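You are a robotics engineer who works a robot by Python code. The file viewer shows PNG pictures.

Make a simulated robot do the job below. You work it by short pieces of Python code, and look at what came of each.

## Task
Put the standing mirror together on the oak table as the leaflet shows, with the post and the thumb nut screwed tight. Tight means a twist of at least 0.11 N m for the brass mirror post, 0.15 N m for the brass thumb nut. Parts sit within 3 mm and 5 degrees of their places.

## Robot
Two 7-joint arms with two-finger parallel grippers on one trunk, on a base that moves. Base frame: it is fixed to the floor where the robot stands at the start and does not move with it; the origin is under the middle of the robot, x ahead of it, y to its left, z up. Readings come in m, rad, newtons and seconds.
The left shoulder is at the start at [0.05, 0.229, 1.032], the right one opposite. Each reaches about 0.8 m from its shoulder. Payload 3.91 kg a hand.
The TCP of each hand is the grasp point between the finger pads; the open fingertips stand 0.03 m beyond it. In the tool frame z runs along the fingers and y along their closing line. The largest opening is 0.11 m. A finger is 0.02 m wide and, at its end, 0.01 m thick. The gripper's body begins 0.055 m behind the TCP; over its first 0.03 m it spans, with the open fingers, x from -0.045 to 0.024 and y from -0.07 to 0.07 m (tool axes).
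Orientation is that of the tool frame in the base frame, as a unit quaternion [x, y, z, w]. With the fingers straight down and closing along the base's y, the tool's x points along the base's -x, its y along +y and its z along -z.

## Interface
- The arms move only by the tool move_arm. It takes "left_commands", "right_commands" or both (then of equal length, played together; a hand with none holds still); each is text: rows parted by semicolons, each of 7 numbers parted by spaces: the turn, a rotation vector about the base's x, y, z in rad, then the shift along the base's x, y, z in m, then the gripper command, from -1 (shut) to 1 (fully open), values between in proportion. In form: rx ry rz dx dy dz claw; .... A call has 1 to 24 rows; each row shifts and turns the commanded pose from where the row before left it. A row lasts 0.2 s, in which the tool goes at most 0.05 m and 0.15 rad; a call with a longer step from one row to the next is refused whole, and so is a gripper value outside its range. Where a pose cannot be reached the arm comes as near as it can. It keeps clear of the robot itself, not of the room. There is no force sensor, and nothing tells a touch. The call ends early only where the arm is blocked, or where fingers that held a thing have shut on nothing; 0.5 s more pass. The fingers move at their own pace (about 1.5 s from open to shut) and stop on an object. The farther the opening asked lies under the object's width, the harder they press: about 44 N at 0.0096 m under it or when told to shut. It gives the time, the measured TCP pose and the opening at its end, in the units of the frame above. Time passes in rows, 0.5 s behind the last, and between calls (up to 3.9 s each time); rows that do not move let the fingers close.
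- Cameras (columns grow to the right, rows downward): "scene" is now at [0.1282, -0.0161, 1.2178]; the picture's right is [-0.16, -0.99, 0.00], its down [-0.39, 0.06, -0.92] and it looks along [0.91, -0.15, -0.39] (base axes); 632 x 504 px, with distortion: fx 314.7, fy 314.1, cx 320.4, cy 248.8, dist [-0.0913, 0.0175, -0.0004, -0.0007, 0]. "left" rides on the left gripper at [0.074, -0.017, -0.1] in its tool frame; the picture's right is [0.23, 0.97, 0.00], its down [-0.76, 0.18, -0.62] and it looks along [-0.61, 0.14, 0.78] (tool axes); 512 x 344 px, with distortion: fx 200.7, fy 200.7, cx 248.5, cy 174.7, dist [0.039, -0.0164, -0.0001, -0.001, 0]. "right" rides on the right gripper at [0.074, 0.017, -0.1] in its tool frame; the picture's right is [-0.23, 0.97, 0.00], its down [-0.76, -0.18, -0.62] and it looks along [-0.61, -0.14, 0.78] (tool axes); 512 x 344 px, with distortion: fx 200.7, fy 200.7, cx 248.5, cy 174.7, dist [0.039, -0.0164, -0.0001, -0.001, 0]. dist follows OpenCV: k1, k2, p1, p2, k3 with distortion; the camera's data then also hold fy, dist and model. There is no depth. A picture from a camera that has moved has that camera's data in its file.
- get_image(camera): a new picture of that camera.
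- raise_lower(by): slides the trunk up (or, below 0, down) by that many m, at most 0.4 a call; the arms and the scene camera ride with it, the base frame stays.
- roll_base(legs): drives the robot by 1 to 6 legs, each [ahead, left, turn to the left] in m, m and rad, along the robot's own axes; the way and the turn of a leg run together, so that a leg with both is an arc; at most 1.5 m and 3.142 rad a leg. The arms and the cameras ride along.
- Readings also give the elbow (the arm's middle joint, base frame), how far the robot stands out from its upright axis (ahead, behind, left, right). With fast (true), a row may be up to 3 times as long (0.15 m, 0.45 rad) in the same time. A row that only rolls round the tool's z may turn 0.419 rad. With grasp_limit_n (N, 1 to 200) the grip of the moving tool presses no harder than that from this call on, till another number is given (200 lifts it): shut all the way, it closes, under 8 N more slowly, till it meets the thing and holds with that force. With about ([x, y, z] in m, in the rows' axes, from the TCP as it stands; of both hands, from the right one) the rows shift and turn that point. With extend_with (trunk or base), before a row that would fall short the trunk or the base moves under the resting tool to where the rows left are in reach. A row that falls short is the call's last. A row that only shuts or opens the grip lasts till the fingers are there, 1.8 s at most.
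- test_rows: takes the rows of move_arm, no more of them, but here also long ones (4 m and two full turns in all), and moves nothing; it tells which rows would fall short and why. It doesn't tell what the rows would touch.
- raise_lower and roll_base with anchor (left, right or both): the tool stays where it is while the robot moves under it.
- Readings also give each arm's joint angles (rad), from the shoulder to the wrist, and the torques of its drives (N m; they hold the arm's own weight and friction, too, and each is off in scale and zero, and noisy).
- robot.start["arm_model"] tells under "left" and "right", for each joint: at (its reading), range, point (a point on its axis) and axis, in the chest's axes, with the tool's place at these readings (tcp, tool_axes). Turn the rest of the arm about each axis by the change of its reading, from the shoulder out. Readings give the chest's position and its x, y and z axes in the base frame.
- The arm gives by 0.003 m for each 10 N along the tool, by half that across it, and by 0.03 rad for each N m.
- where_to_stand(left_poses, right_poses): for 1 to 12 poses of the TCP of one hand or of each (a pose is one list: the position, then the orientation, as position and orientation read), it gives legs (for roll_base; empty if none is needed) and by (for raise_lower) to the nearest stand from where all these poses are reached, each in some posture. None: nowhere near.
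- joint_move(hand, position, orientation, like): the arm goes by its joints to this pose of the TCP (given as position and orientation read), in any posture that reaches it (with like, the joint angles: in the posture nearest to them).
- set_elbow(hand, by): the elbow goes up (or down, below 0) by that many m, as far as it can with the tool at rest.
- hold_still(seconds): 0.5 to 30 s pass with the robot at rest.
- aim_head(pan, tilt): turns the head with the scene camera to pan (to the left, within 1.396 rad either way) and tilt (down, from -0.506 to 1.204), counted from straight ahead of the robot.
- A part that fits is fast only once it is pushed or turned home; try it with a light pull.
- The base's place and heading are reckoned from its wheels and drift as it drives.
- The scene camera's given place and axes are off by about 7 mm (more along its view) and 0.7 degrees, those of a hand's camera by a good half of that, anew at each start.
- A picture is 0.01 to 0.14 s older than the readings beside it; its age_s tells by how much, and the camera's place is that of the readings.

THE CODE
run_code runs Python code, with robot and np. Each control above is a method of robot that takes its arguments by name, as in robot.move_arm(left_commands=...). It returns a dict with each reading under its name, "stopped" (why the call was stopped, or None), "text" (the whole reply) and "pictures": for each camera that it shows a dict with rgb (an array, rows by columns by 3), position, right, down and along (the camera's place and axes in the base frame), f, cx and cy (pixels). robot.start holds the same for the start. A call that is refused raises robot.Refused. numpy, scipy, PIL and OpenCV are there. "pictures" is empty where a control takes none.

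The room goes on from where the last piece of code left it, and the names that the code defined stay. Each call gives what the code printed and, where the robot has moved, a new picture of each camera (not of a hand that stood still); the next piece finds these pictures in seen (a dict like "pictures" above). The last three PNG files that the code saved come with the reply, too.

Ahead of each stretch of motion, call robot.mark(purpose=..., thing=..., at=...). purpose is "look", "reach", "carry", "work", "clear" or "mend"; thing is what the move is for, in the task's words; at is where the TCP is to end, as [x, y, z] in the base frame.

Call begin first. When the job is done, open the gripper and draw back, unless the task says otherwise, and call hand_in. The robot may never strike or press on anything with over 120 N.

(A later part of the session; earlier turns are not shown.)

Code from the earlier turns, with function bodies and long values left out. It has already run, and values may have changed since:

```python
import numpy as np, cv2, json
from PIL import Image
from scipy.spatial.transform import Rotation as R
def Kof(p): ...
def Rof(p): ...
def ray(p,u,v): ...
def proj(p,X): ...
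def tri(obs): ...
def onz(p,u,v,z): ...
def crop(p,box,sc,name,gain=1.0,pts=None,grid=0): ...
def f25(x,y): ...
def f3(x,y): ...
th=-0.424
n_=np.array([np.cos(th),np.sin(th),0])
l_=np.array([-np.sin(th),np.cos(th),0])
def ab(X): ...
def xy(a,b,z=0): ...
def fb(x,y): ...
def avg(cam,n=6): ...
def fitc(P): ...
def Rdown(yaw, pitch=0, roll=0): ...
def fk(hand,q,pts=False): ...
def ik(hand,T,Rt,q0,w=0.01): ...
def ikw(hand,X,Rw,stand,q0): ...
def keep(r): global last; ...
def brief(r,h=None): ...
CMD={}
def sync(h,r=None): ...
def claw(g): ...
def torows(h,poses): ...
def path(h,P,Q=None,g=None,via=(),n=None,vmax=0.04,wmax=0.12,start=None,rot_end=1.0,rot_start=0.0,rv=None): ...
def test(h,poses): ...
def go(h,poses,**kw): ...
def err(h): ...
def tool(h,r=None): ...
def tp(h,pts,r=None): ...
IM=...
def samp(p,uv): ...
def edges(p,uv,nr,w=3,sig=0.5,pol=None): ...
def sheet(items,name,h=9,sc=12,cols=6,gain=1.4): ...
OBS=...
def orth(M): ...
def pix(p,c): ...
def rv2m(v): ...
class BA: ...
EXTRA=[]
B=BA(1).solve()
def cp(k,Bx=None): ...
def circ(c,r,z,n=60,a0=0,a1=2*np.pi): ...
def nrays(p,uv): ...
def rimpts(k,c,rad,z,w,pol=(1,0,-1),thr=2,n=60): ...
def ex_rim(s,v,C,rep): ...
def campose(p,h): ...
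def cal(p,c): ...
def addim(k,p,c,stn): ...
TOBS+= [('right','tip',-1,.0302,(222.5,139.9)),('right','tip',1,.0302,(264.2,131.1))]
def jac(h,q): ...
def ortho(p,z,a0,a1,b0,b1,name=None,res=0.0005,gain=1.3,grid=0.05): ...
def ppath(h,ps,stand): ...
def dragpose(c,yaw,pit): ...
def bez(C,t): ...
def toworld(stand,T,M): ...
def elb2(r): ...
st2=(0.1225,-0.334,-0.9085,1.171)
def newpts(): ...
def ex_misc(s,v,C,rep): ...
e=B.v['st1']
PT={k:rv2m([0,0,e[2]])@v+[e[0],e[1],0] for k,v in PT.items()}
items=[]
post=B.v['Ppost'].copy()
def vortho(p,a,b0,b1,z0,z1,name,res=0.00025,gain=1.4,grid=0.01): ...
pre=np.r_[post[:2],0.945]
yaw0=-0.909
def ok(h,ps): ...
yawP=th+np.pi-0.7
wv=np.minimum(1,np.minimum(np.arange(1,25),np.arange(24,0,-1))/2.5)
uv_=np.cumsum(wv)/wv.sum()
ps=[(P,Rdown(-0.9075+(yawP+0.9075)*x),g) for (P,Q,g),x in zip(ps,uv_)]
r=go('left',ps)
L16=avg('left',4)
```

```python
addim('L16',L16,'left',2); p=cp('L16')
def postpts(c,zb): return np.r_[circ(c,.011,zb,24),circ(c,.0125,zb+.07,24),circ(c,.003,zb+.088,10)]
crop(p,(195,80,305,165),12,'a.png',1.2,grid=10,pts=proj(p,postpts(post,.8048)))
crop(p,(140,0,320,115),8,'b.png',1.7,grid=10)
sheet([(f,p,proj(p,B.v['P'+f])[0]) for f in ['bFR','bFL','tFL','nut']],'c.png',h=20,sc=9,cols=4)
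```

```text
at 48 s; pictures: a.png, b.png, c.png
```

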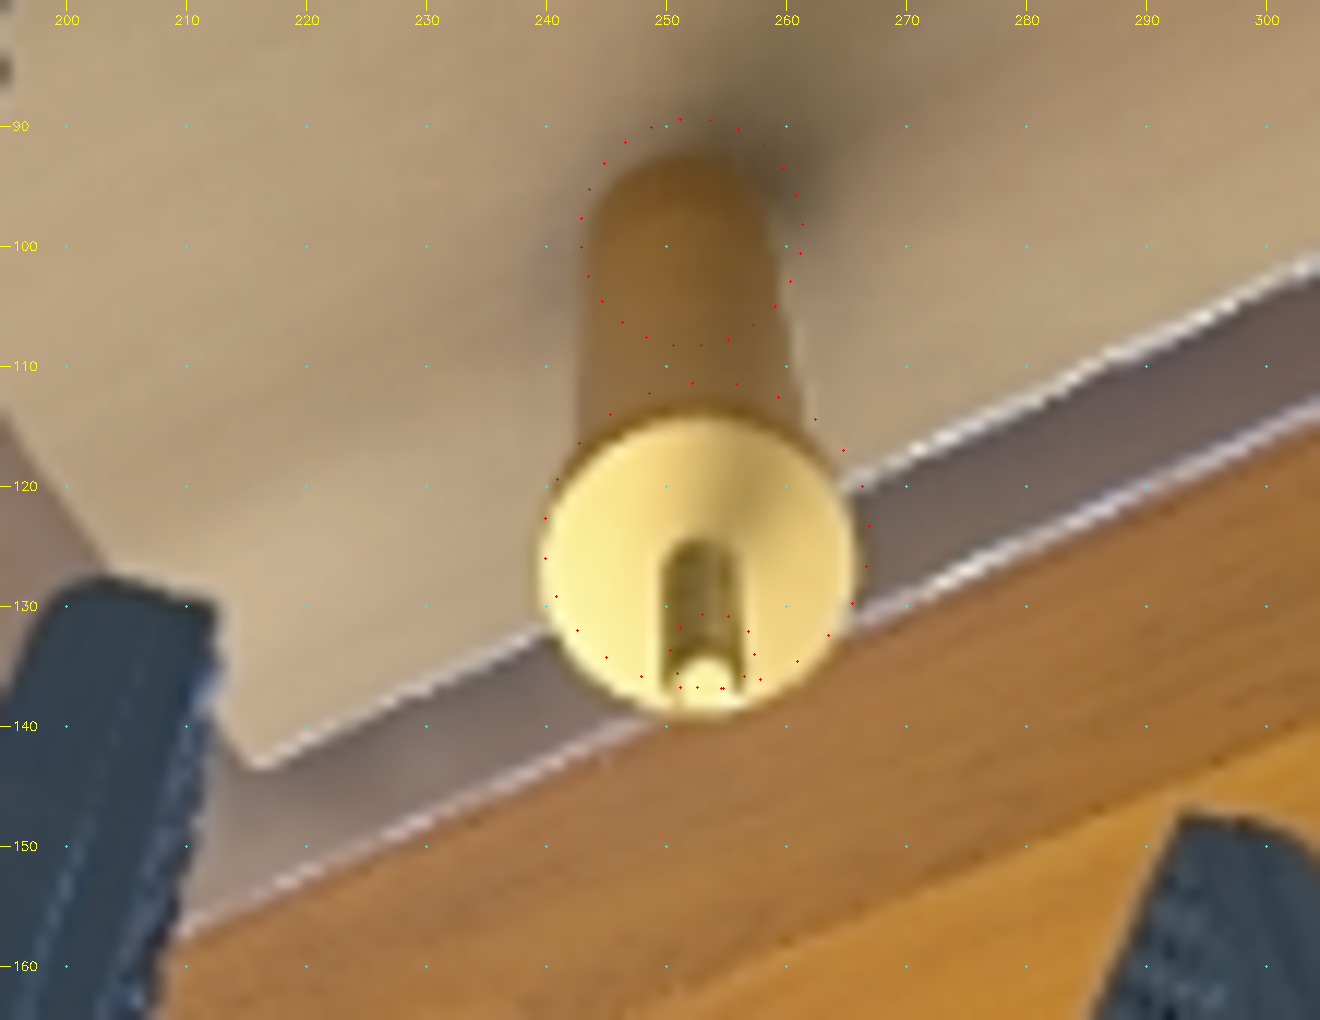

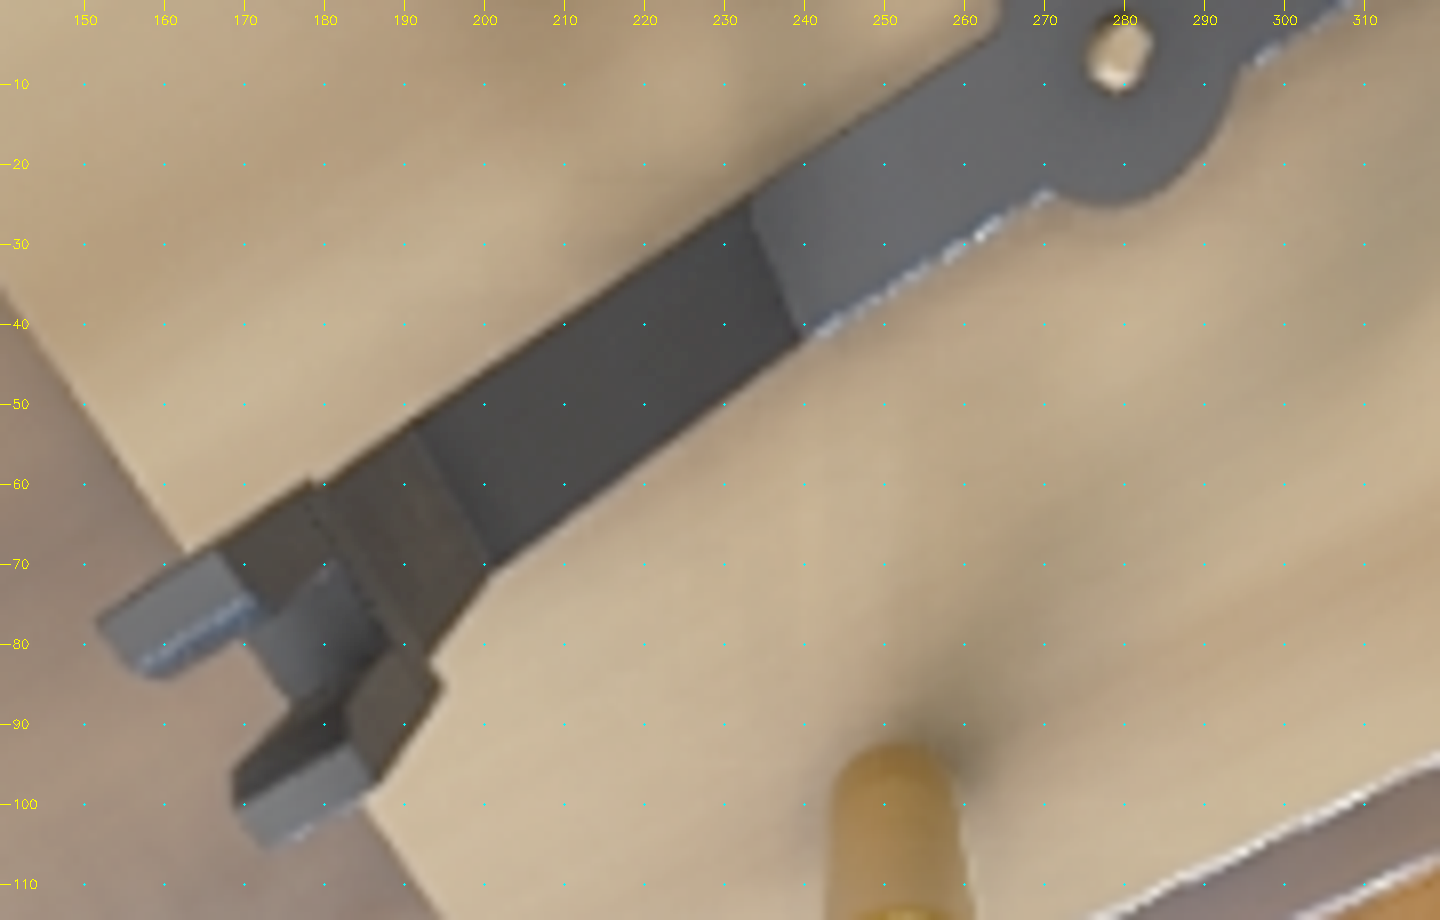

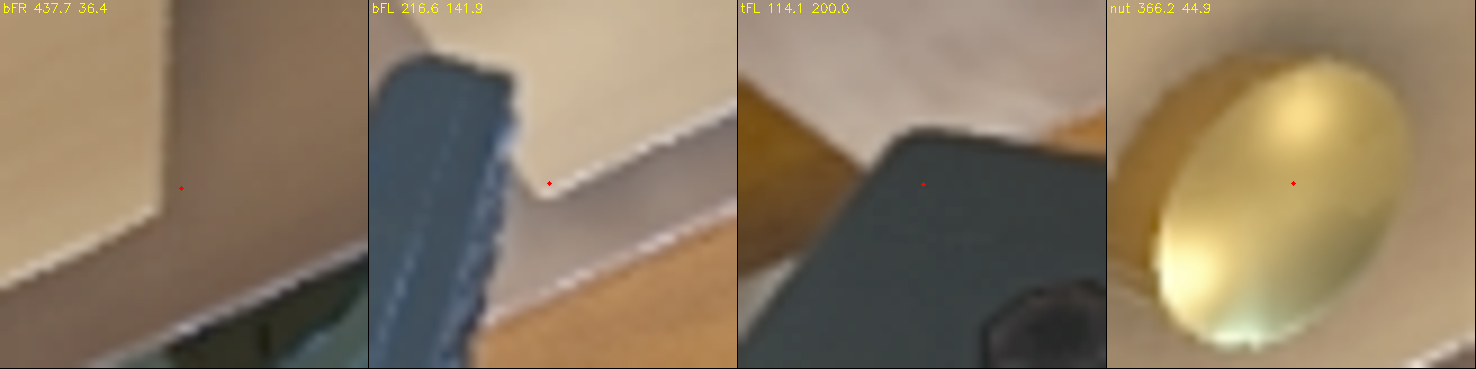

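```python
OBS['bFR']['L16']=(435.5,38.95); OBS['bFL']['L16']=(215.7,143.9); OBS['nut']['L16']=(364.9,47.5,.5); OBS['post']['L16']=(253.2,137.0)
OBS['collar']={'L16':(252.7,126.9)}; OBS['pbot']={'L16':(251.0,100.1)}
B.add('Pcollar',np.r_[post[:2],.875]); B.add('Ppbot',np.r_[post[:2],.805])
TOBS+=[('left','tip',-1,.0604,(212.5,129.8)),('left','tip',1,.0604,(293.0,147.0))]
def ex_post(s,v,C,rep): return np.r_[(v['Pcollar']-v['Ppost'])[:2],(v['Ppbot']-v['Ppost'])[:2],v['Ppbot'][2]-v['PbFL'][2]]/.0001
EXTRA[:]=[ex_misc,ex_post]; B.solve()
print(B.sd['Ppost'],B.toolpose('L16')[0],B.v['nL16'])
post=B.v['Ppost'].copy()
t,Rt=B.toolpose('L16'); print('post - tool',post-t,R.from_matrix(Rt).as_quat())
```

```text
bFR [ 0.6168 -0.1628  0.8047] [0.6292 0.1054] S0 -0.2,0.1 | L0 -0.1,0.0 | R0 0.2,0.2 | S2 0.3,-0.2 | L2 0.3,-0.3 | R2 0.3,-0.0 | L3 -0.2,-0.0 | R3 0.1,0.2 | S1 0.2,-0.0 | S15 -0.1,-0.0 | R14 -0.0,-0.1 | R15 -0.8,0.1 | L16 0.0,-0.1
bFL [0.7227 0.0747 0.8048] [0.6279 0.3654] S0 -0.5,-0.1 | L0 0.1,0.2 | S2 0.3,0.3 | L2 0.2,0.1 | L3 0.1,-0.0 | R3 0.3,-0.1 | R14 0.8,0.4 | L16 0.2,-0.5
bBR [ 0.8008 -0.2444  0.8048] [0.8305 0.1067] S0 0.4,0.3 | S1 0.0,-0.0 | S2 -0.3,-0.2 | R2 0.3,-0.7 | L3 -0.2,0.2 | S15 -0.1,0.2 | L15 -0.1,0.1 | R14 -0.1,-0.1 | S14 -0.0,0.0
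bBL [ 0.9049 -0.0071  0.8047] [0.8277 0.3658] L2 0.0,-0.0
tFL [0.7952 0.2874 0.7979] [0.6066 0.5891] S0 0.0,0.0 | L0 0.3,-0.0 | L2 -0.4,-0.1 | L3 0.3,-0.1 | R2 -0.1,0.4
tBR [ 0.7258 -1.218   0.798 ] [ 1.1626 -0.8115] S2 0.2,-0.1 | R2 0.0,-0.1 | S3 -0.0,-0.1 | R3 -0.2,-0.1 | S15 -0.4,0.0 | S14 0.0,-0.1
lTR [ 0.9189 -0.646   1.0633] [ 1.1033 -0.2108] S1 -0.1,0.2 | S2 -0.1,-0.0 | S3 0.1,-0.0 | S4 0.0,-0.1 | S14 0.1,-0.1 | S15 0.0,0.1 | R15 -0.2,-0.1
stud [ 0.6097 -0.9955  0.8344] [ 0.9653 -0.6565] S2 0.1,0.1 | R2 -0.1,0.3 | S3 -0.0,-0.0 | S4 -0.0,-0.2 | R3 -0.4,0.3 | R4 0.1,-0.2 | R5 -0.0,-0.0
stud2 [ 0.4562 -0.7118  0.8344] [ 0.7086 -0.4611] R12 0.7,-0.1 | R13 -0.4,-0.2 | S14 0.2,-0.0 | S15 -0.1,0.1 | L15 -0.1,0.0 | R15 0.0,-0.1
tFR [ 0.2267 -0.9977  0.798 ] [ 0.6171 -0.8161] S15 0.4,0.1 | L15 0.2,0.0 | S1 -0.2,0.0
post [ 0.7215 -0.0007  0.8938] [0.6579 0.2962] S0 0.5,0.0 | S2 -0.6,-0.8 | R3 0.1,-0.1 | R14 -0.1,-0.4 | R15 -0.3,0.0 | L16 -0.1,-0.5
nut [ 0.6726 -0.1109  0.8206] [0.6587 0.1756] S0 0.2,0.2 | S2 -0.3,-0.0 | L0 -0.1,-0.0 | L2 -0.2,0.0 | L3 -0.1,0.0 | R3 0.1,0.1 | R14 -0.2,0.0 | L16 -0.2,0.0
collar [ 0.7215 -0.0007  0.8752] [0.6579 0.2962] L16 -0.1,0.0
pbot [ 0.7215 -0.0007  0.8048] [0.6579 0.2962] L16 0.4,0.8
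['-0.0,-0.6', '-0.1,-0.2', '-0.2,0.4', '0.1,0.4', '0.3,0.0', '0.0,-0.2', '-0.1,-0.2', '-0.2,0.4', '-0.0,0.1', '-0.0,0.0', '-0.1,-0.3', '-0.1,-0.1', '-0.0,-0.0', '-0.1,0.1', '-0.1,0.1', '-0.0,0.1', '0.1,0.4', '0.8,0.4', '0.6,-0.2', '-0.2,-0.2', 'x 0.2,-0.2', 'x -0.2,-0.5']
scene [ 7.6  5.  -2.6  5.6 -0.  -1.2] +- [1.2 1.2 0.7 1.4 1.4 1. ]
left [-4.3 -2.1 -7.  -0.2  8.8 -3.1] +- [0.2 0.4 0.5 1.4 1.1 0.9]
right [ 2.7 -2.1 -1.5 -5.7 -1.5 -3.1] +- [0.2 0.4 0.5 1.1 0.8 0.9]
st0 [ 0.5  2.3 -5.1] +- [0.9 1.  1.2]
st1 [ 1.8  2.  -6. ] +- [0.8 0.9 1.1]
tip [ 9.4  0.7 30.2] +- [0.1 0.2 0.4]
s1 [ 23.1  25.1 -64.3] +- [0.4 0.2 0.5]
s2 [ 23.1  45.7 -64.2] +- [0.4 0.3 0.5]
disc [65.  3.] +- [5.  1.5]
eb [300.] +- [400.]
st2 [-0. -0.  0.] +- [0. 0. 0.]
[0.0005 0.0006 0.0008] [0.7228 0.0008 0.9435] [ 0.0001 -0.0004 -0.0004 -0.0009  0.0001  0.0003]
post - tool [-0.0013 -0.0014 -0.0497] [ 0.8458 -0.5335 -0.0011 -0.0003]
at 48 s; pictures: none, as the robot has not moved
```

```python
P=CMD['left']['p']+[-0.0012,-0.0013,0.884-0.9437]
r=go('left',path('left',P,g=0.042,n=5)); L17=avg('left',4); r17=r
addim('L17',L17,'left',2); p=cp('L17')
def postpts(c,zb): return np.r_[circ(c,.009,zb,24),circ(c,.0125,zb+.0704,24),circ(c,.003,zb+.089,10)]
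crop(p,(205,110,305,225),10,'a.png',1.2,grid=10,pts=proj(p,postpts(post,.8048)))
print(B.toolpose('L17')[0]-post)
```

```text
t 49.4 stopped None base [0.1211, -0.334, -0.909] chest [0.1232, -0.3346, 1.172]
  left [0.722, -0.0016, 0.8849] [0.846, -0.534, -0.002, 0.0] gap 0.0422 
   q [1.618, 2.197, -1.888, 1.566, -1.597, 1.295, -0.843] tau [-4.53, -1.55, 5.81, 0.9, -0.13, -0.09, 0.3] elbow ab [0.375 0.234 1.158]
   meas-cmd mm [ 1.2  1.4 -0.4] mrad [ 2.1  3.4 -2.1]
[ 0.0004  0.0007 -0.0098]
at 49 s; pictures: scene, left, a.png
```

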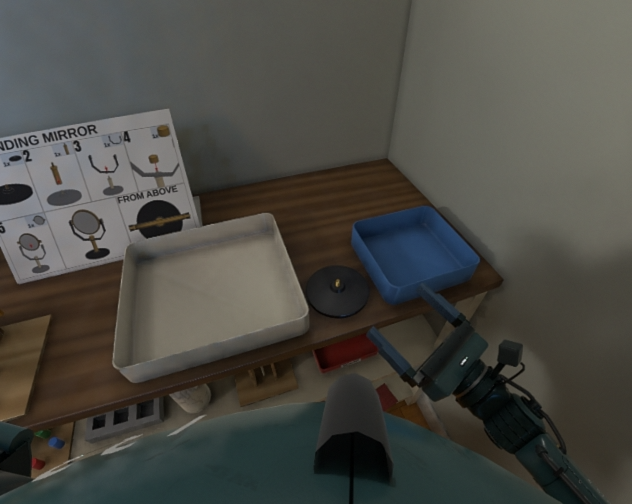

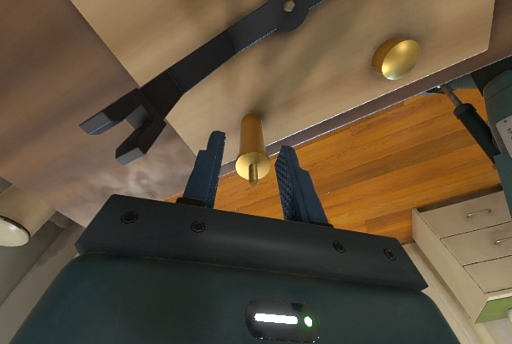

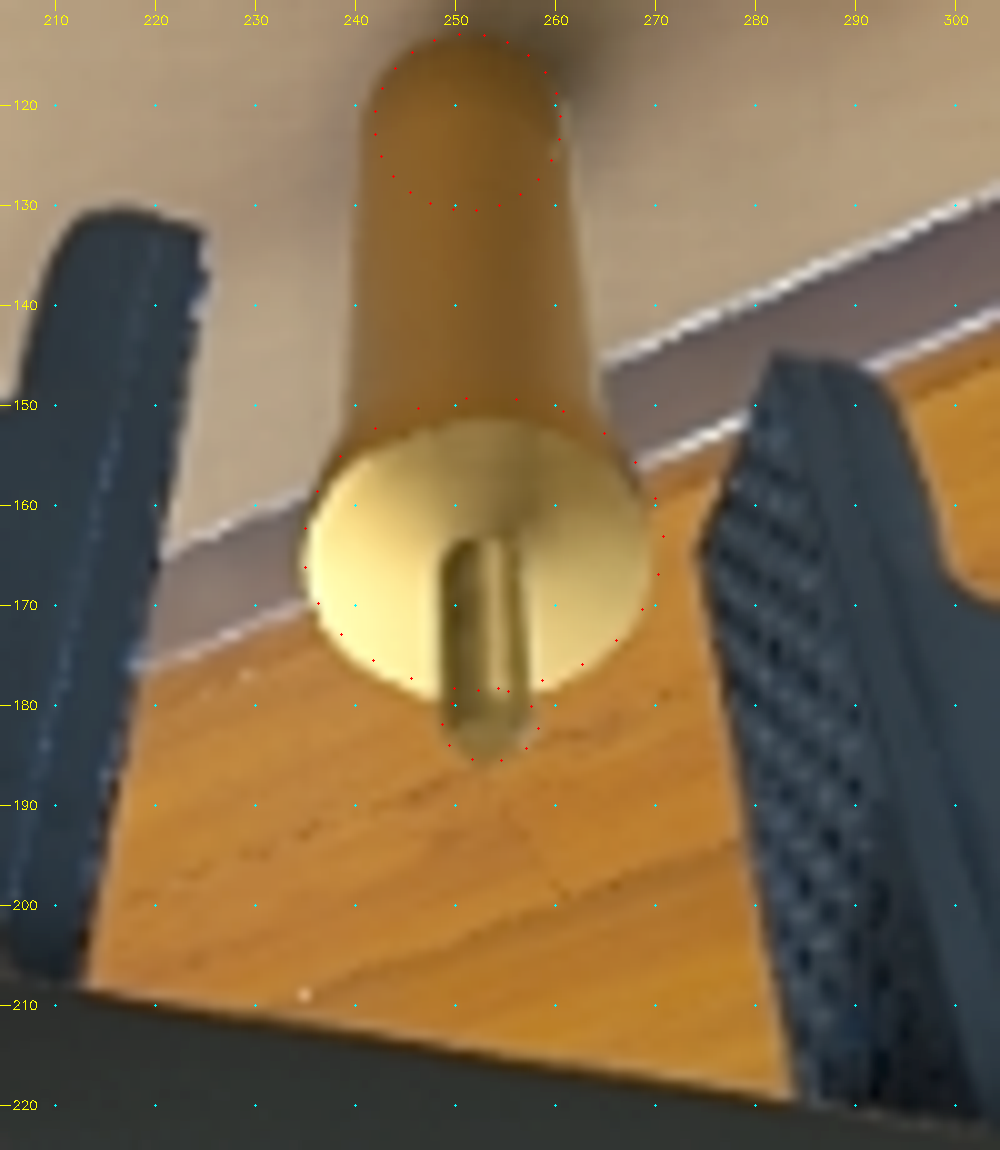

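```python
def ecen(p,c,r,z):  # offset of a circle's true centre from its ellipse's centre
    uv=proj(p,circ(c,r,z,200)); return proj(p,[c[0],c[1],z])[0]-(uv.max(0)+uv.min(0))/2
OBS['collar']['L17']=tuple(np.array([252.0,165.4])+ecen(p,post,.012,.875)); OBS['collar']['L16']=tuple(np.array([252.7,126.7])+ecen(cp('L16'),post,.012,.875))
OBS['post']['L17']=(252.8,182.9); OBS['pbot']['L17']=(250.5,122.4,.6); OBS['pbot']['L16']=(251,100.2,.6)
TOBS+=[('left','tip',-1,.0422,(225.0,132.4)),('left','tip',1,.0422,(281.8,144.6)),('left','tipb',1,.0422,(274.2,163.8))]
B.solve(False); post=B.v['Ppost'].copy()
t,Rt=B.toolpose('L17')
for f in ['post','collar','pbot']: print(f,B.v['P'+f],'in tool',Rt.T@(B.v['P'+f]-t))
p=cp('L17'); sheet([(f,p,proj(p,B.v['P'+f])[0]) for f in ['bFR','nut']]+[('peg',p,(289,8))],'c.png',h=28,sc=8,cols=3)
crop(p,(70,70,200,175),9,'b.png',1.8,grid=10)
```

```text
post [ 0.7215 -0.0003  0.8938] in tool [-0.0001  0.0004 -0.01  ]
collar [ 0.7215 -0.0003  0.876 ] in tool [-0.0001  0.0004  0.0078]
pbot [ 0.7215 -0.0003  0.8048] in tool [0.0001 0.0003 0.079 ]
at 49 s; pictures: c.png, b.png
```

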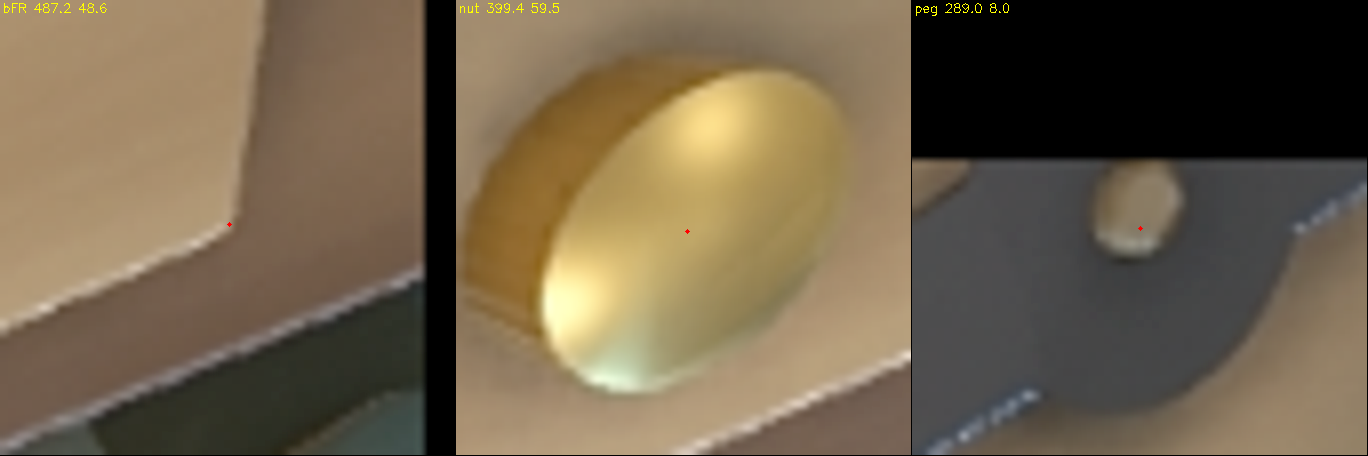

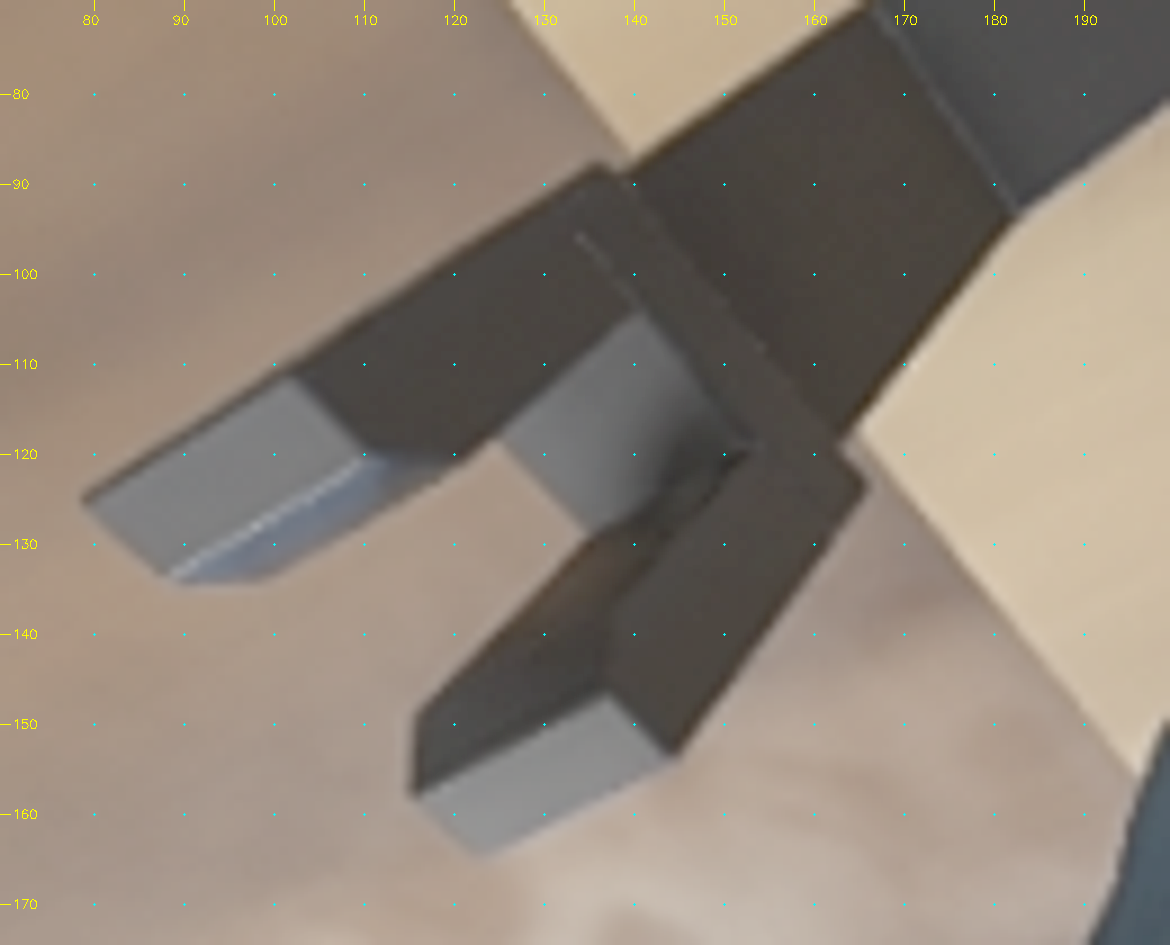

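```python
P=CMD['left']['p']; Q=CMD['left']['R']
r=go('left',[(P,Q,0.0)],grasp_limit_n=200); L18=avg('left',3); r18=r
stud2=B.v['Pstud2'].copy()
robot.mark(purpose="carry",thing="brass mirror post",at=list(map(float,np.r_[stud2[:2],0.905])))
r=go('left',path('left',P+[0,0,0.035],n=3)); L19=avg('left',3); r19=r
def side(ps,box,sc,name,gain=1.3,grid=10,pts=None):
    ims=[]
    for i,p in enumerate(ps):
        crop(p,box,sc,'/tmp/_t.png',gain,grid=grid,pts=None if pts is None else pts[i]); ims.append(np.array(Image.open('/tmp/_t.png')))
    Image.fromarray(np.hstack(ims)).save(name)
side([L17,L18,L19],(220,100,285,200),8,'a.png')
```

```text
t 50.2 stopped None base [0.1211, -0.334, -0.909] chest [0.1232, -0.3346, 1.1719]
  left [0.7219, -0.0015, 0.885] [0.846, -0.534, -0.002, 0.0] gap 0.0224 
   q [1.618, 2.199, -1.887, 1.566, -1.597, 1.295, -0.843] tau [-4.18, -2.15, 5.48, 0.12, -0.15, -0.09, 0.25] elbow ab [0.375 0.234 1.158]
   meas-cmd mm [ 1.1  1.5 -0.3] mrad [ 2.1  3.4 -2.1]
t 51.4 stopped None base [0.1211, -0.334, -0.909] chest [0.1234, -0.3345, 1.1719]
  left [0.7217, -0.0024, 0.9195] [0.846, -0.534, -0.002, 0.0] gap 0.0224 
   q [1.566, 2.218, -1.765, 1.597, -1.573, 1.375, -0.84] tau [-3.55, -1.61, 5.85, 0.07, -0.14, -0.09, 0.3] elbow ab [0.368 0.237 1.168]
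   meas-cmd mm [ 0.9  0.6 -0.8] mrad [ 2.1  3.4 -2.1]
at 51 s; pictures: scene, left, _t.png, a.png
```

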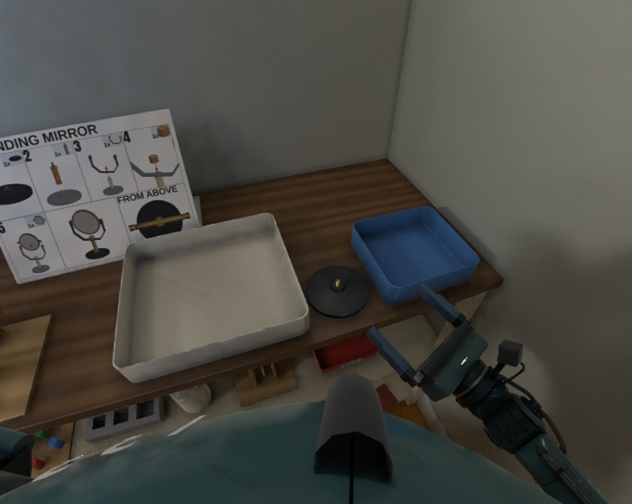

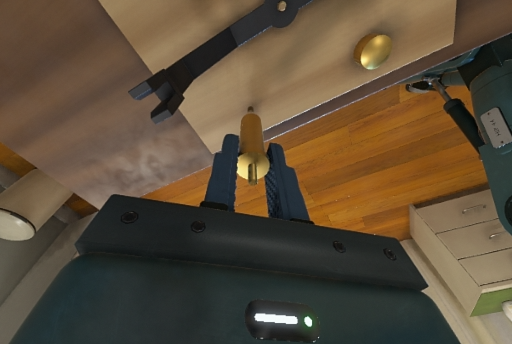

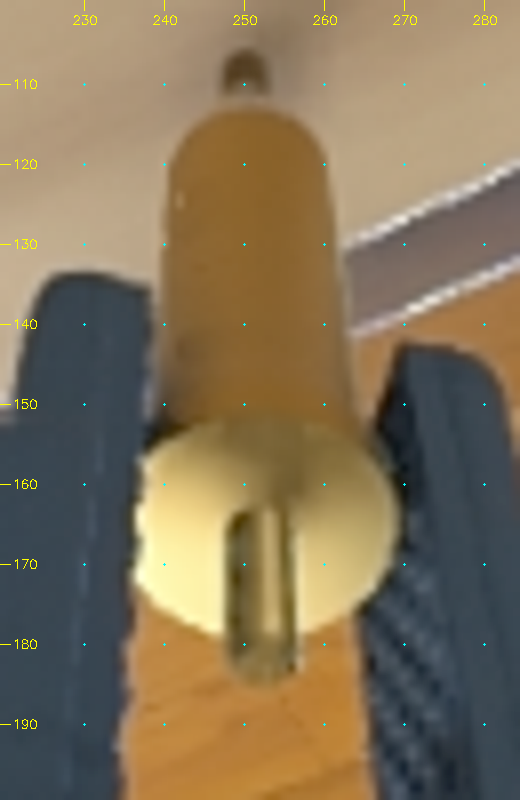

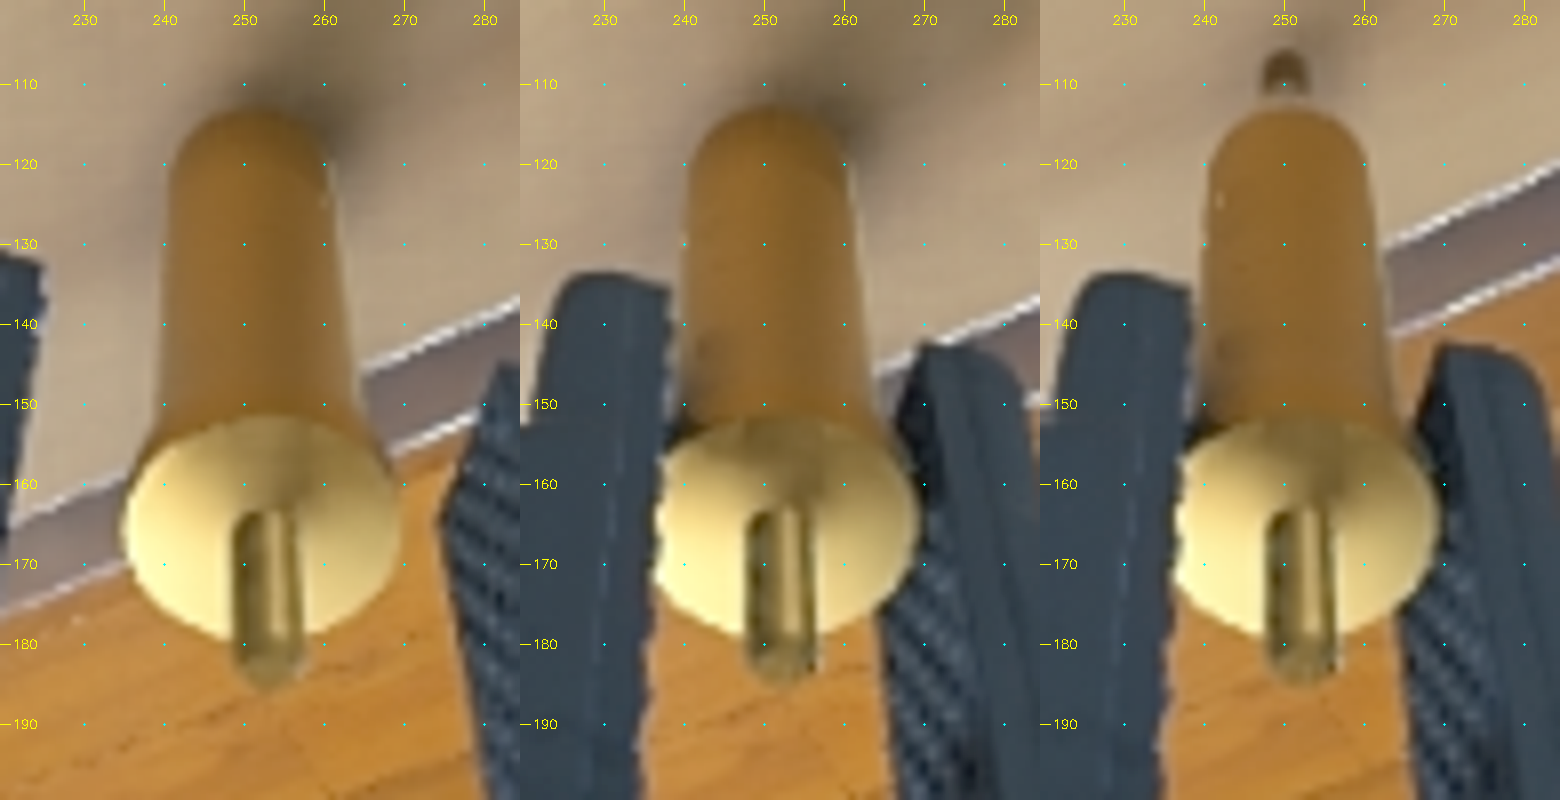

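```python
import io
def side(ps,box,sc,name,gain=1.3,grid=10,pts=None):
    ims=[]
    for i,p in enumerate(ps):
        bx=box[i] if isinstance(box,list) else box
        crop(p,bx,sc,'/tmp/_t.bmp',gain,grid=grid,pts=None if pts is None else pts[i]); ims.append(np.array(Image.open('/tmp/_t.bmp')))
    Image.fromarray(np.hstack(ims)).save(name)
def ypath(P,y0,y1,via,n,g=None,h='left',ramp=2.5,r0=0,r1=None):
    ps=path(h,P,via=via,n=n,g=g); m=(r1 or n)-r0
    wv=np.minimum(1,np.minimum(np.arange(1,m+1),np.arange(m,0,-1))/ramp); x=np.r_[np.zeros(r0),np.cumsum(wv)/wv.sum(),np.ones(n-m-r0)]
    Q0=CMD[h]['R']
    return [(P,R.from_euler('z',(y1-y0)*xi)*Q0,g) for (P,Q,g),xi in zip(ps,x)]
yawS=3.97
hov=np.r_[stud2[:2],0.935]
ps=ypath(hov,yawP,yawS,[xy(0.64,0.24,1.02),xy(0.74,-0.42,1.04)],23)
ppath('left',ps[::2],st2); assert ok('left',ps)
r=go('left',ps); r20=r
L20,S20,R20=avg('left',4),avg('scene',5),avg('right',5)
for k,p,c in [('L20',L20,'left'),('S20',S20,'scene'),('R20',R20,'right')]: addim(k,p,c,2)
print(r['text'])
```

```text
[0.657 0.289 0.927] [ 1.56  2.23 -1.74  1.62 -1.57  1.39 -0.78] 0.0 0.0 [0.366 0.234 1.17 ]
[0.656 0.256 0.95 ] [ 1.54  2.25 -1.66  1.76 -1.57  1.45 -0.51] 0.0 0.0 [0.358 0.233 1.175]
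[0.66  0.186 0.973] [ 1.53  2.24 -1.58  1.98 -1.56  1.52 -0.09] 0.0 0.0 [0.364 0.234 1.179]
[0.668 0.104 0.989] [ 1.53  2.13 -1.52  2.16 -1.54  1.57  0.39] 0.0 0.0 [0.398 0.236 1.179]
[0.677 0.021 0.998] [ 1.53  1.92 -1.48  2.27 -1.52  1.61  0.89] 0.0 0.0 [0.461 0.23  1.176]
[ 0.686 -0.063  1.004] [ 1.54  1.64 -1.46  2.3  -1.51  1.63  1.37] 0.0 0.0 [0.543 0.201 1.173]
[ 0.694 -0.146  1.005] [ 1.55  1.33 -1.46  2.23 -1.52  1.64  1.8 ] 0.0 0.0 [0.62  0.144 1.172]
[ 0.703 -0.23   1.002] [ 1.56  1.03 -1.48  2.09 -1.54  1.64  2.14] 0.0 0.0 [0.675 0.069 1.17 ]
[ 0.71  -0.313  0.994] [ 1.55  0.75 -1.5   1.88 -1.57  1.63  2.4 ] 0.0 0.0 [ 0.704 -0.013  1.167]
[ 0.715 -0.394  0.977] [ 1.53  0.49 -1.53  1.63 -1.61  1.6   2.58] 0.0 0.0 [ 0.71  -0.093  1.16 ]
[ 0.713 -0.446  0.954] [ 1.49  0.32 -1.55  1.43 -1.64  1.56  2.74] 0.0 0.0 [ 0.702 -0.145  1.148]
[ 0.709 -0.461  0.935] [ 1.46  0.26 -1.56  1.38 -1.67  1.53  2.85] 0.0 0.0 [ 0.697 -0.161  1.139]
every row is in reach
rows 23 max step 0.042 0.091
t 56.4 stopped None base [0.1211, -0.334, -0.909] chest [0.1232, -0.3347, 1.1719]
  left [0.4572, -0.7115, 0.9331] [0.915, 0.403, -0.001, 0.001] gap 0.0224 
   q [1.454, 0.269, -1.557, 1.389, -1.677, 1.531, 2.857] tau [13.69, -1.81, 5.8, 1.35, -0.22, -0.13, 0.33] elbow ab [ 0.7   -0.16   1.134]
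   meas-cmd mm [ 1.   0.2 -1.9] mrad [-2.6  1.   1.3]
time_s: 56.4
left_position: [0.4572, -0.7115, 0.9331]
left_orientation: [0.915, 0.403, -0.001, 0.001]
left_finger_gap: 0.0224
left_joint angles: [1.454, 0.269, -1.557, 1.389, -1.677, 1.531, 2.857]
left_joint torques: [13.69, -1.81, 5.8, 1.35, -0.22, -0.13, 0.33]
left_elbow: [0.5726, -0.4341, 1.1345]
right_position: [0.2871, -0.6912, 0.9063]
right_orientation: [0.634, -0.009, 0.773, 0.01]
right_finger_gap: 0.1101
right_joint angles: [-0.216, 0.597, -0.463, 1.977, -0.379, 0.394, -2.335]
right_joint torques: [3.77, 3.95, 3.2, 5.35, 0.23, 0.65, 0.06]
right_elbow: [-0.1803, -0.5864, 0.9125]
left joints allow a turn about the tool's z of: [5.76, -0.175]
trunk travel left (down, up): [-0.392, 0.111]
robot x, y, heading: [0.1211, -0.334, -0.909]
stands out: [0.56, 0.295, 0.352, 0.468]
chest position: [0.1232, -0.3347, 1.1719]
chest axes: [[0.616, -0.7878, -0.0001], [0.7878, 0.616, 0.0], [0.0, -0.0001, 1.0]]
head pan, tilt: [0.15, 0.799]
at 56 s; pictures: scene, left
```

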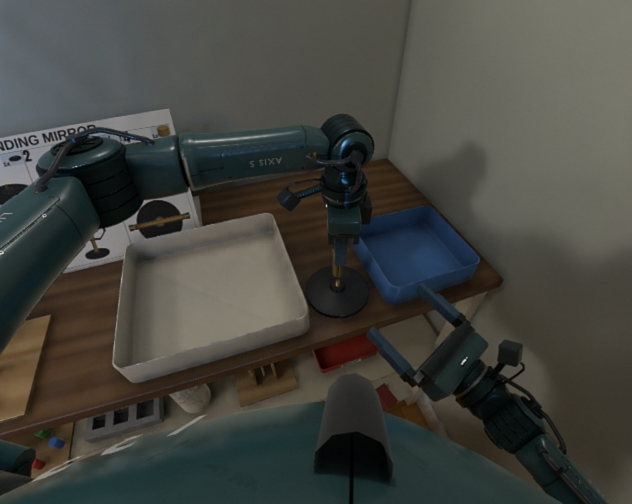

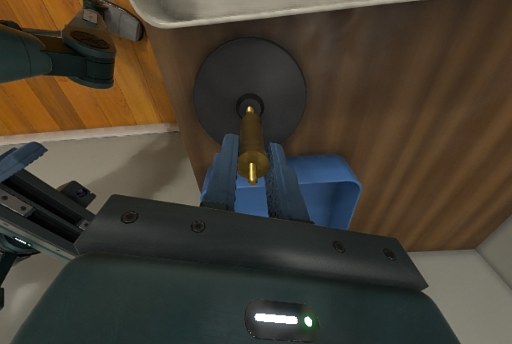

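```python
t,Rt=B.toolpose('L20'); pb=t+Rt@[0,0,0.079]; print('post bottom',pb,'stud',stud2,(pb-stud2)*1000)
def basepts(c): return np.r_[circ(c,.004,.8344,12),circ(c,.004,.8205,12),circ(c,.012,.8205,24)]
M=np.r_[basepts(stud2),circ(pb,.009,pb[2],20)]
crop(cp('L20'),(220,80,285,195),10,'a.png',1.7,grid=10,pts=proj(cp('L20'),M))
side([S20,S20],(320,235,356,300),18,'b.png',1.8,pts=[None,proj(cp('S20'),M)])
side([R20,R20],(245,100,295,180),14,'c.png',1.6,pts=[None,proj(cp('R20'),M)])
```

```text
post bottom [ 0.4552 -0.7107  0.8541] stud [ 0.4562 -0.7117  0.8344] [-0.9928  1.0325 19.648 ]
at 56 s; pictures: a.png, b.png, c.png
```

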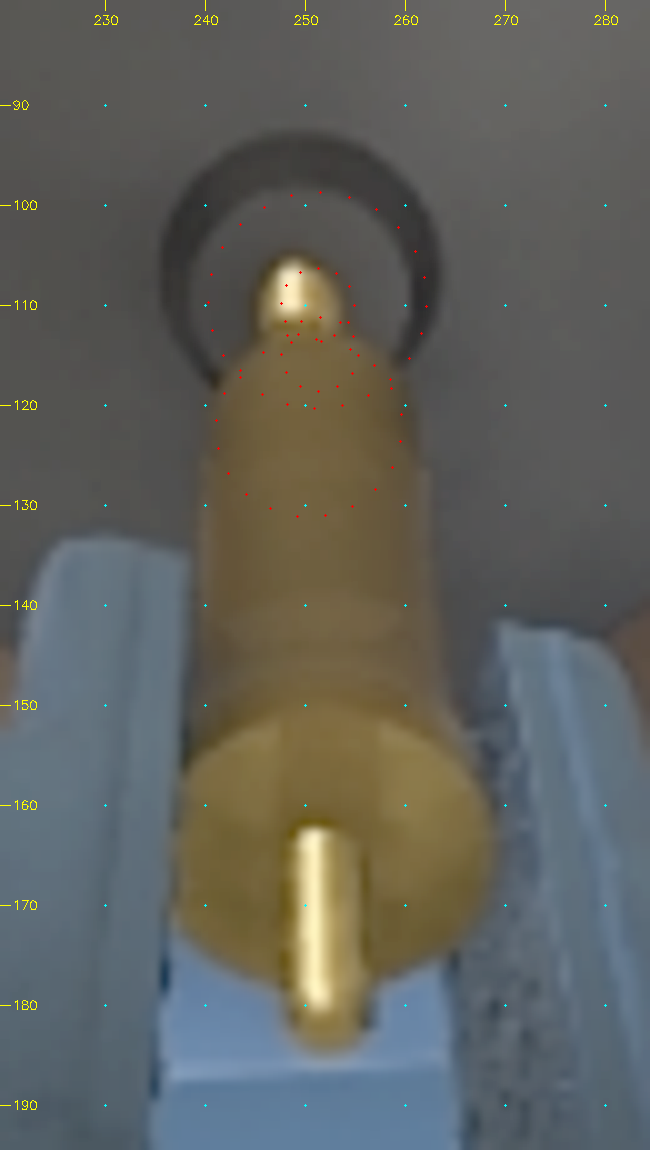

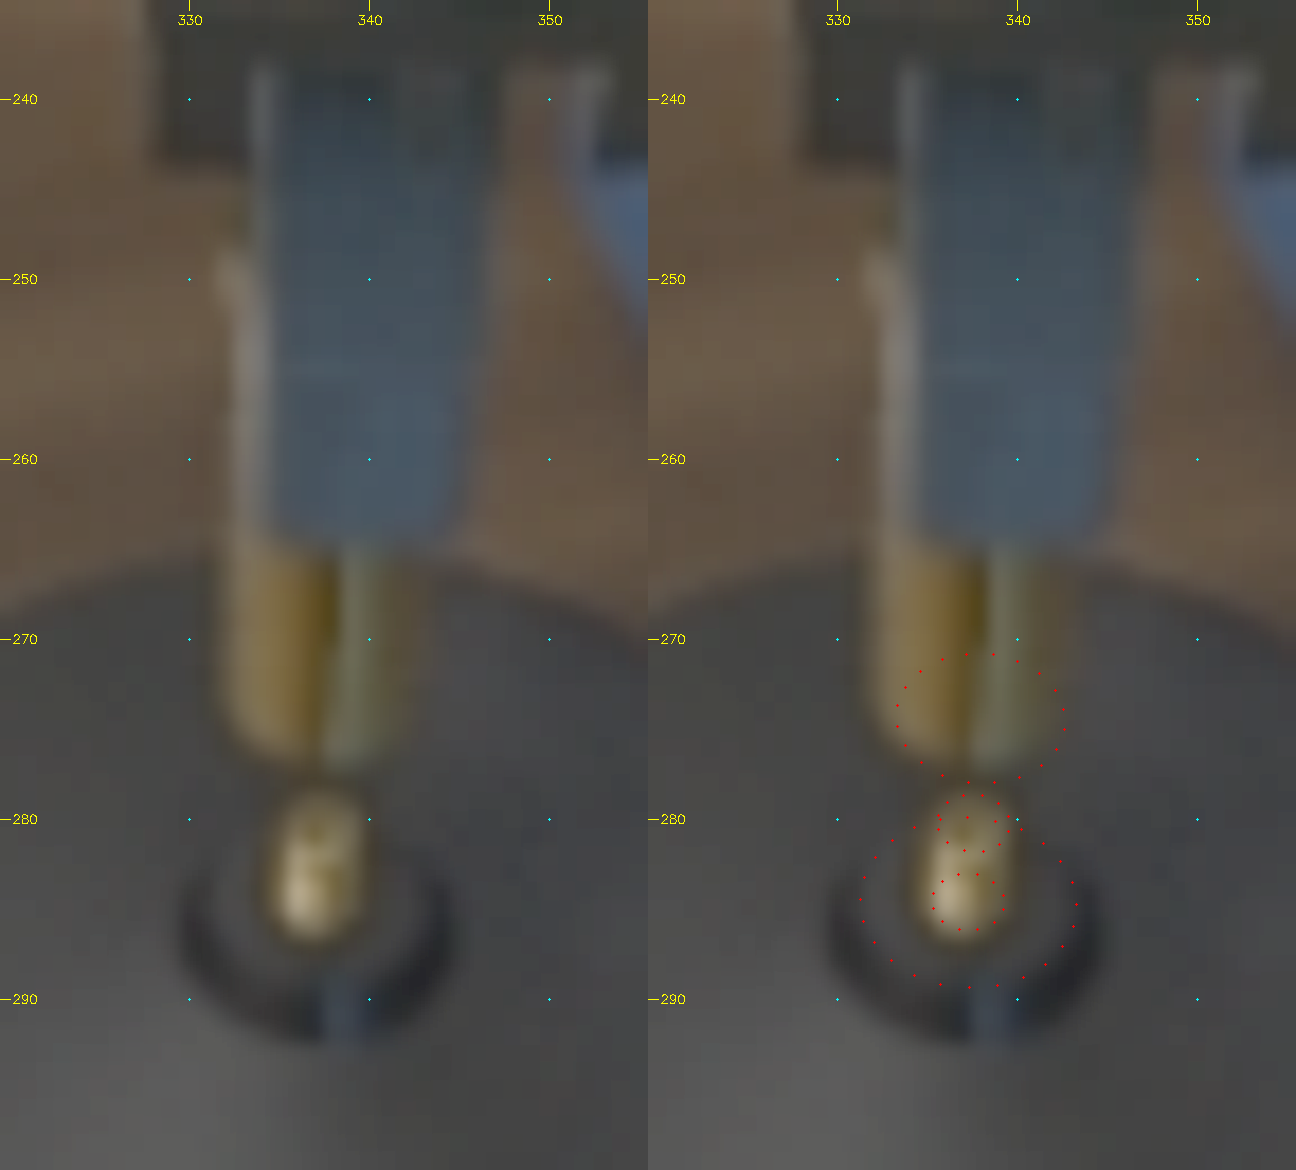

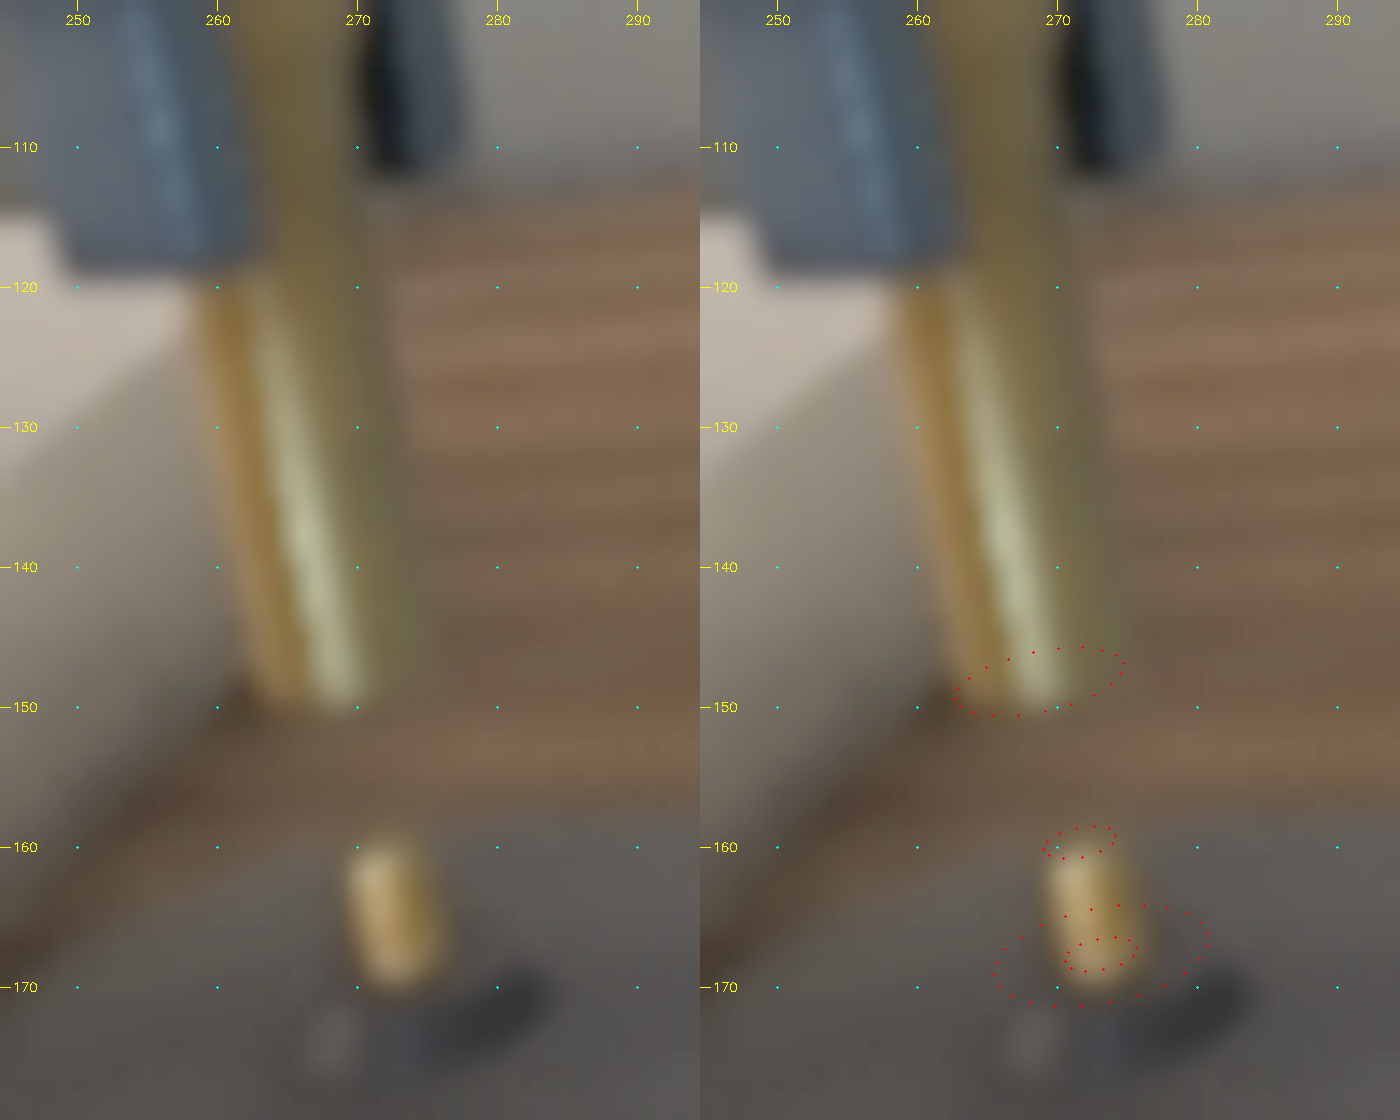

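```python
def lat(p,uv,X):
    o,d=ray(p,*uv); nrm=np.array([-d[1],d[0]]); nrm/=np.linalg.norm(nrm); return nrm,float(nrm@(o[:2]-X[:2]))
def reloff(items,X):
    A=[];b=[]
    for p,uvA,uvB,w in items:   # A: target, B: held
        n1,d1=lat(p,uvA,X); n2,d2=lat(p,uvB,X); A.append(w*n1); b.append(w*(d1-d2)); print(n1.round(2),round((d1-d2)*1000,2))
    x=np.linalg.lstsq(np.array(A),np.array(b),rcond=None)[0]; print('move mm',x*1000,'res',(np.array(A)@x-b)*1000); return x
dx=reloff([(cp('L20'),(249.4,109.0),(250.6,121.9),2),(cp('S20'),(337.15,282.2),(337.0,273.7),1),(cp('R20'),(272.6,164),(268.8,147.9),1)],stud2)
print((onz(cp('L20'),249.4,109.0,.8203)-onz(cp('L20'),250.6,121.9,.8545))*1000)
print(onz(cp('L20'),249.4,109.0,.8203))
```

```text
[ 0.89 -0.46] -0.86
[0.75 0.67] -1.32
[0.01 1.  ] -1.1
move mm [-1.3445 -0.8352] res [ 0.0999 -0.2403  0.2519]
[ -0.9282   0.0476 -34.2   ]
[ 0.4549 -0.7099  0.8203]
at 56 s; pictures: none, as the robot has not moved
```

```python
CH=np.array([0.1232,-0.3346,1.1718]); RC=R.from_euler('z',np.arctan2(-0.7878,0.616))
def est(r=None,L=None):
    r=r or last; T,M=fk('left',r['left_joint angles']); Rc=orth(np.array(r['chest axes']).T); f=Rc@T+np.r_[CH[:2],r['chest position'][2]]
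    c=CMD['left']['p']; s_='   cmd %s | tcp %s fk %s'%(c.round(4),((np.array(r['left_position'])-c)*1000).round(1),((f-c)*1000).round(1))
    if L is not None: s_+=' cam %s'%(((campose(L,'left')[0]-c)*1000).round(1))
    print(s_)
def shots(n=3):
    L,S,Rr=avg('left',n),avg('scene',n),avg('right',n+1); est(None,L); return L,S,Rr
def show3(L,S,Rr,name='a.png',boxes=((215,85,290,195),(316,240,357,300),(243,100,298,180)),gain=1.6):
    ims=[]
    for p,bx in zip((L,S,Rr),boxes):
        crop(p,bx,800/(bx[3]-bx[1])+1e-6,'/tmp/_t.bmp',gain,grid=10); ims.append(np.array(Image.open('/tmp/_t.bmp'))[:800])
    Image.fromarray(np.hstack(ims)).save(name)
est(r20,L20)
P=CMD['left']['p']+[-0.0012,-0.0006,0]; Q=CMD['left']['R']
robot.mark(purpose="carry",thing="brass mirror post",at=list(map(float,np.r_[P[:2],0.909])))
ps=[(np.r_[P[:2],z],Q,0) for z in [0.928,0.921,0.917,0.9145,0.9125,0.9107]]
r=go('left',ps); r21=r; L21,S21,R21=shots(); show3(L21,S21,R21)
```

```text
cmd [ 0.4562 -0.7117  0.935 ] | tcp [ 1.   0.2 -1.9] fk [-1.   1.7 -1.6] cam [-0.9  1.4 -1.9]
t 57.8 stopped None base [0.1211, -0.334, -0.909] chest [0.1233, -0.3347, 1.1719]
  left [0.4558, -0.7109, 0.9107] [0.916, 0.402, -0.001, 0.001] gap 0.0224 
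   q [1.415, 0.262, -1.578, 1.374, -1.709, 1.492, 2.854] tau [13.68, -2.02, 6.23, 1.21, -0.24, -0.1, 0.3] elbow ab [ 0.698 -0.16   1.123]
   meas-cmd mm [0.8 1.4 0. ] mrad [-2.6  1.  -1.3]
   cmd [ 0.455  -0.7123  0.9107] | tcp [0.8 1.4 0. ] fk [-0.9  2.1 -1.6] cam [-1.2  0.9 -1.3]
at 58 s; pictures: scene, left, a.png
```

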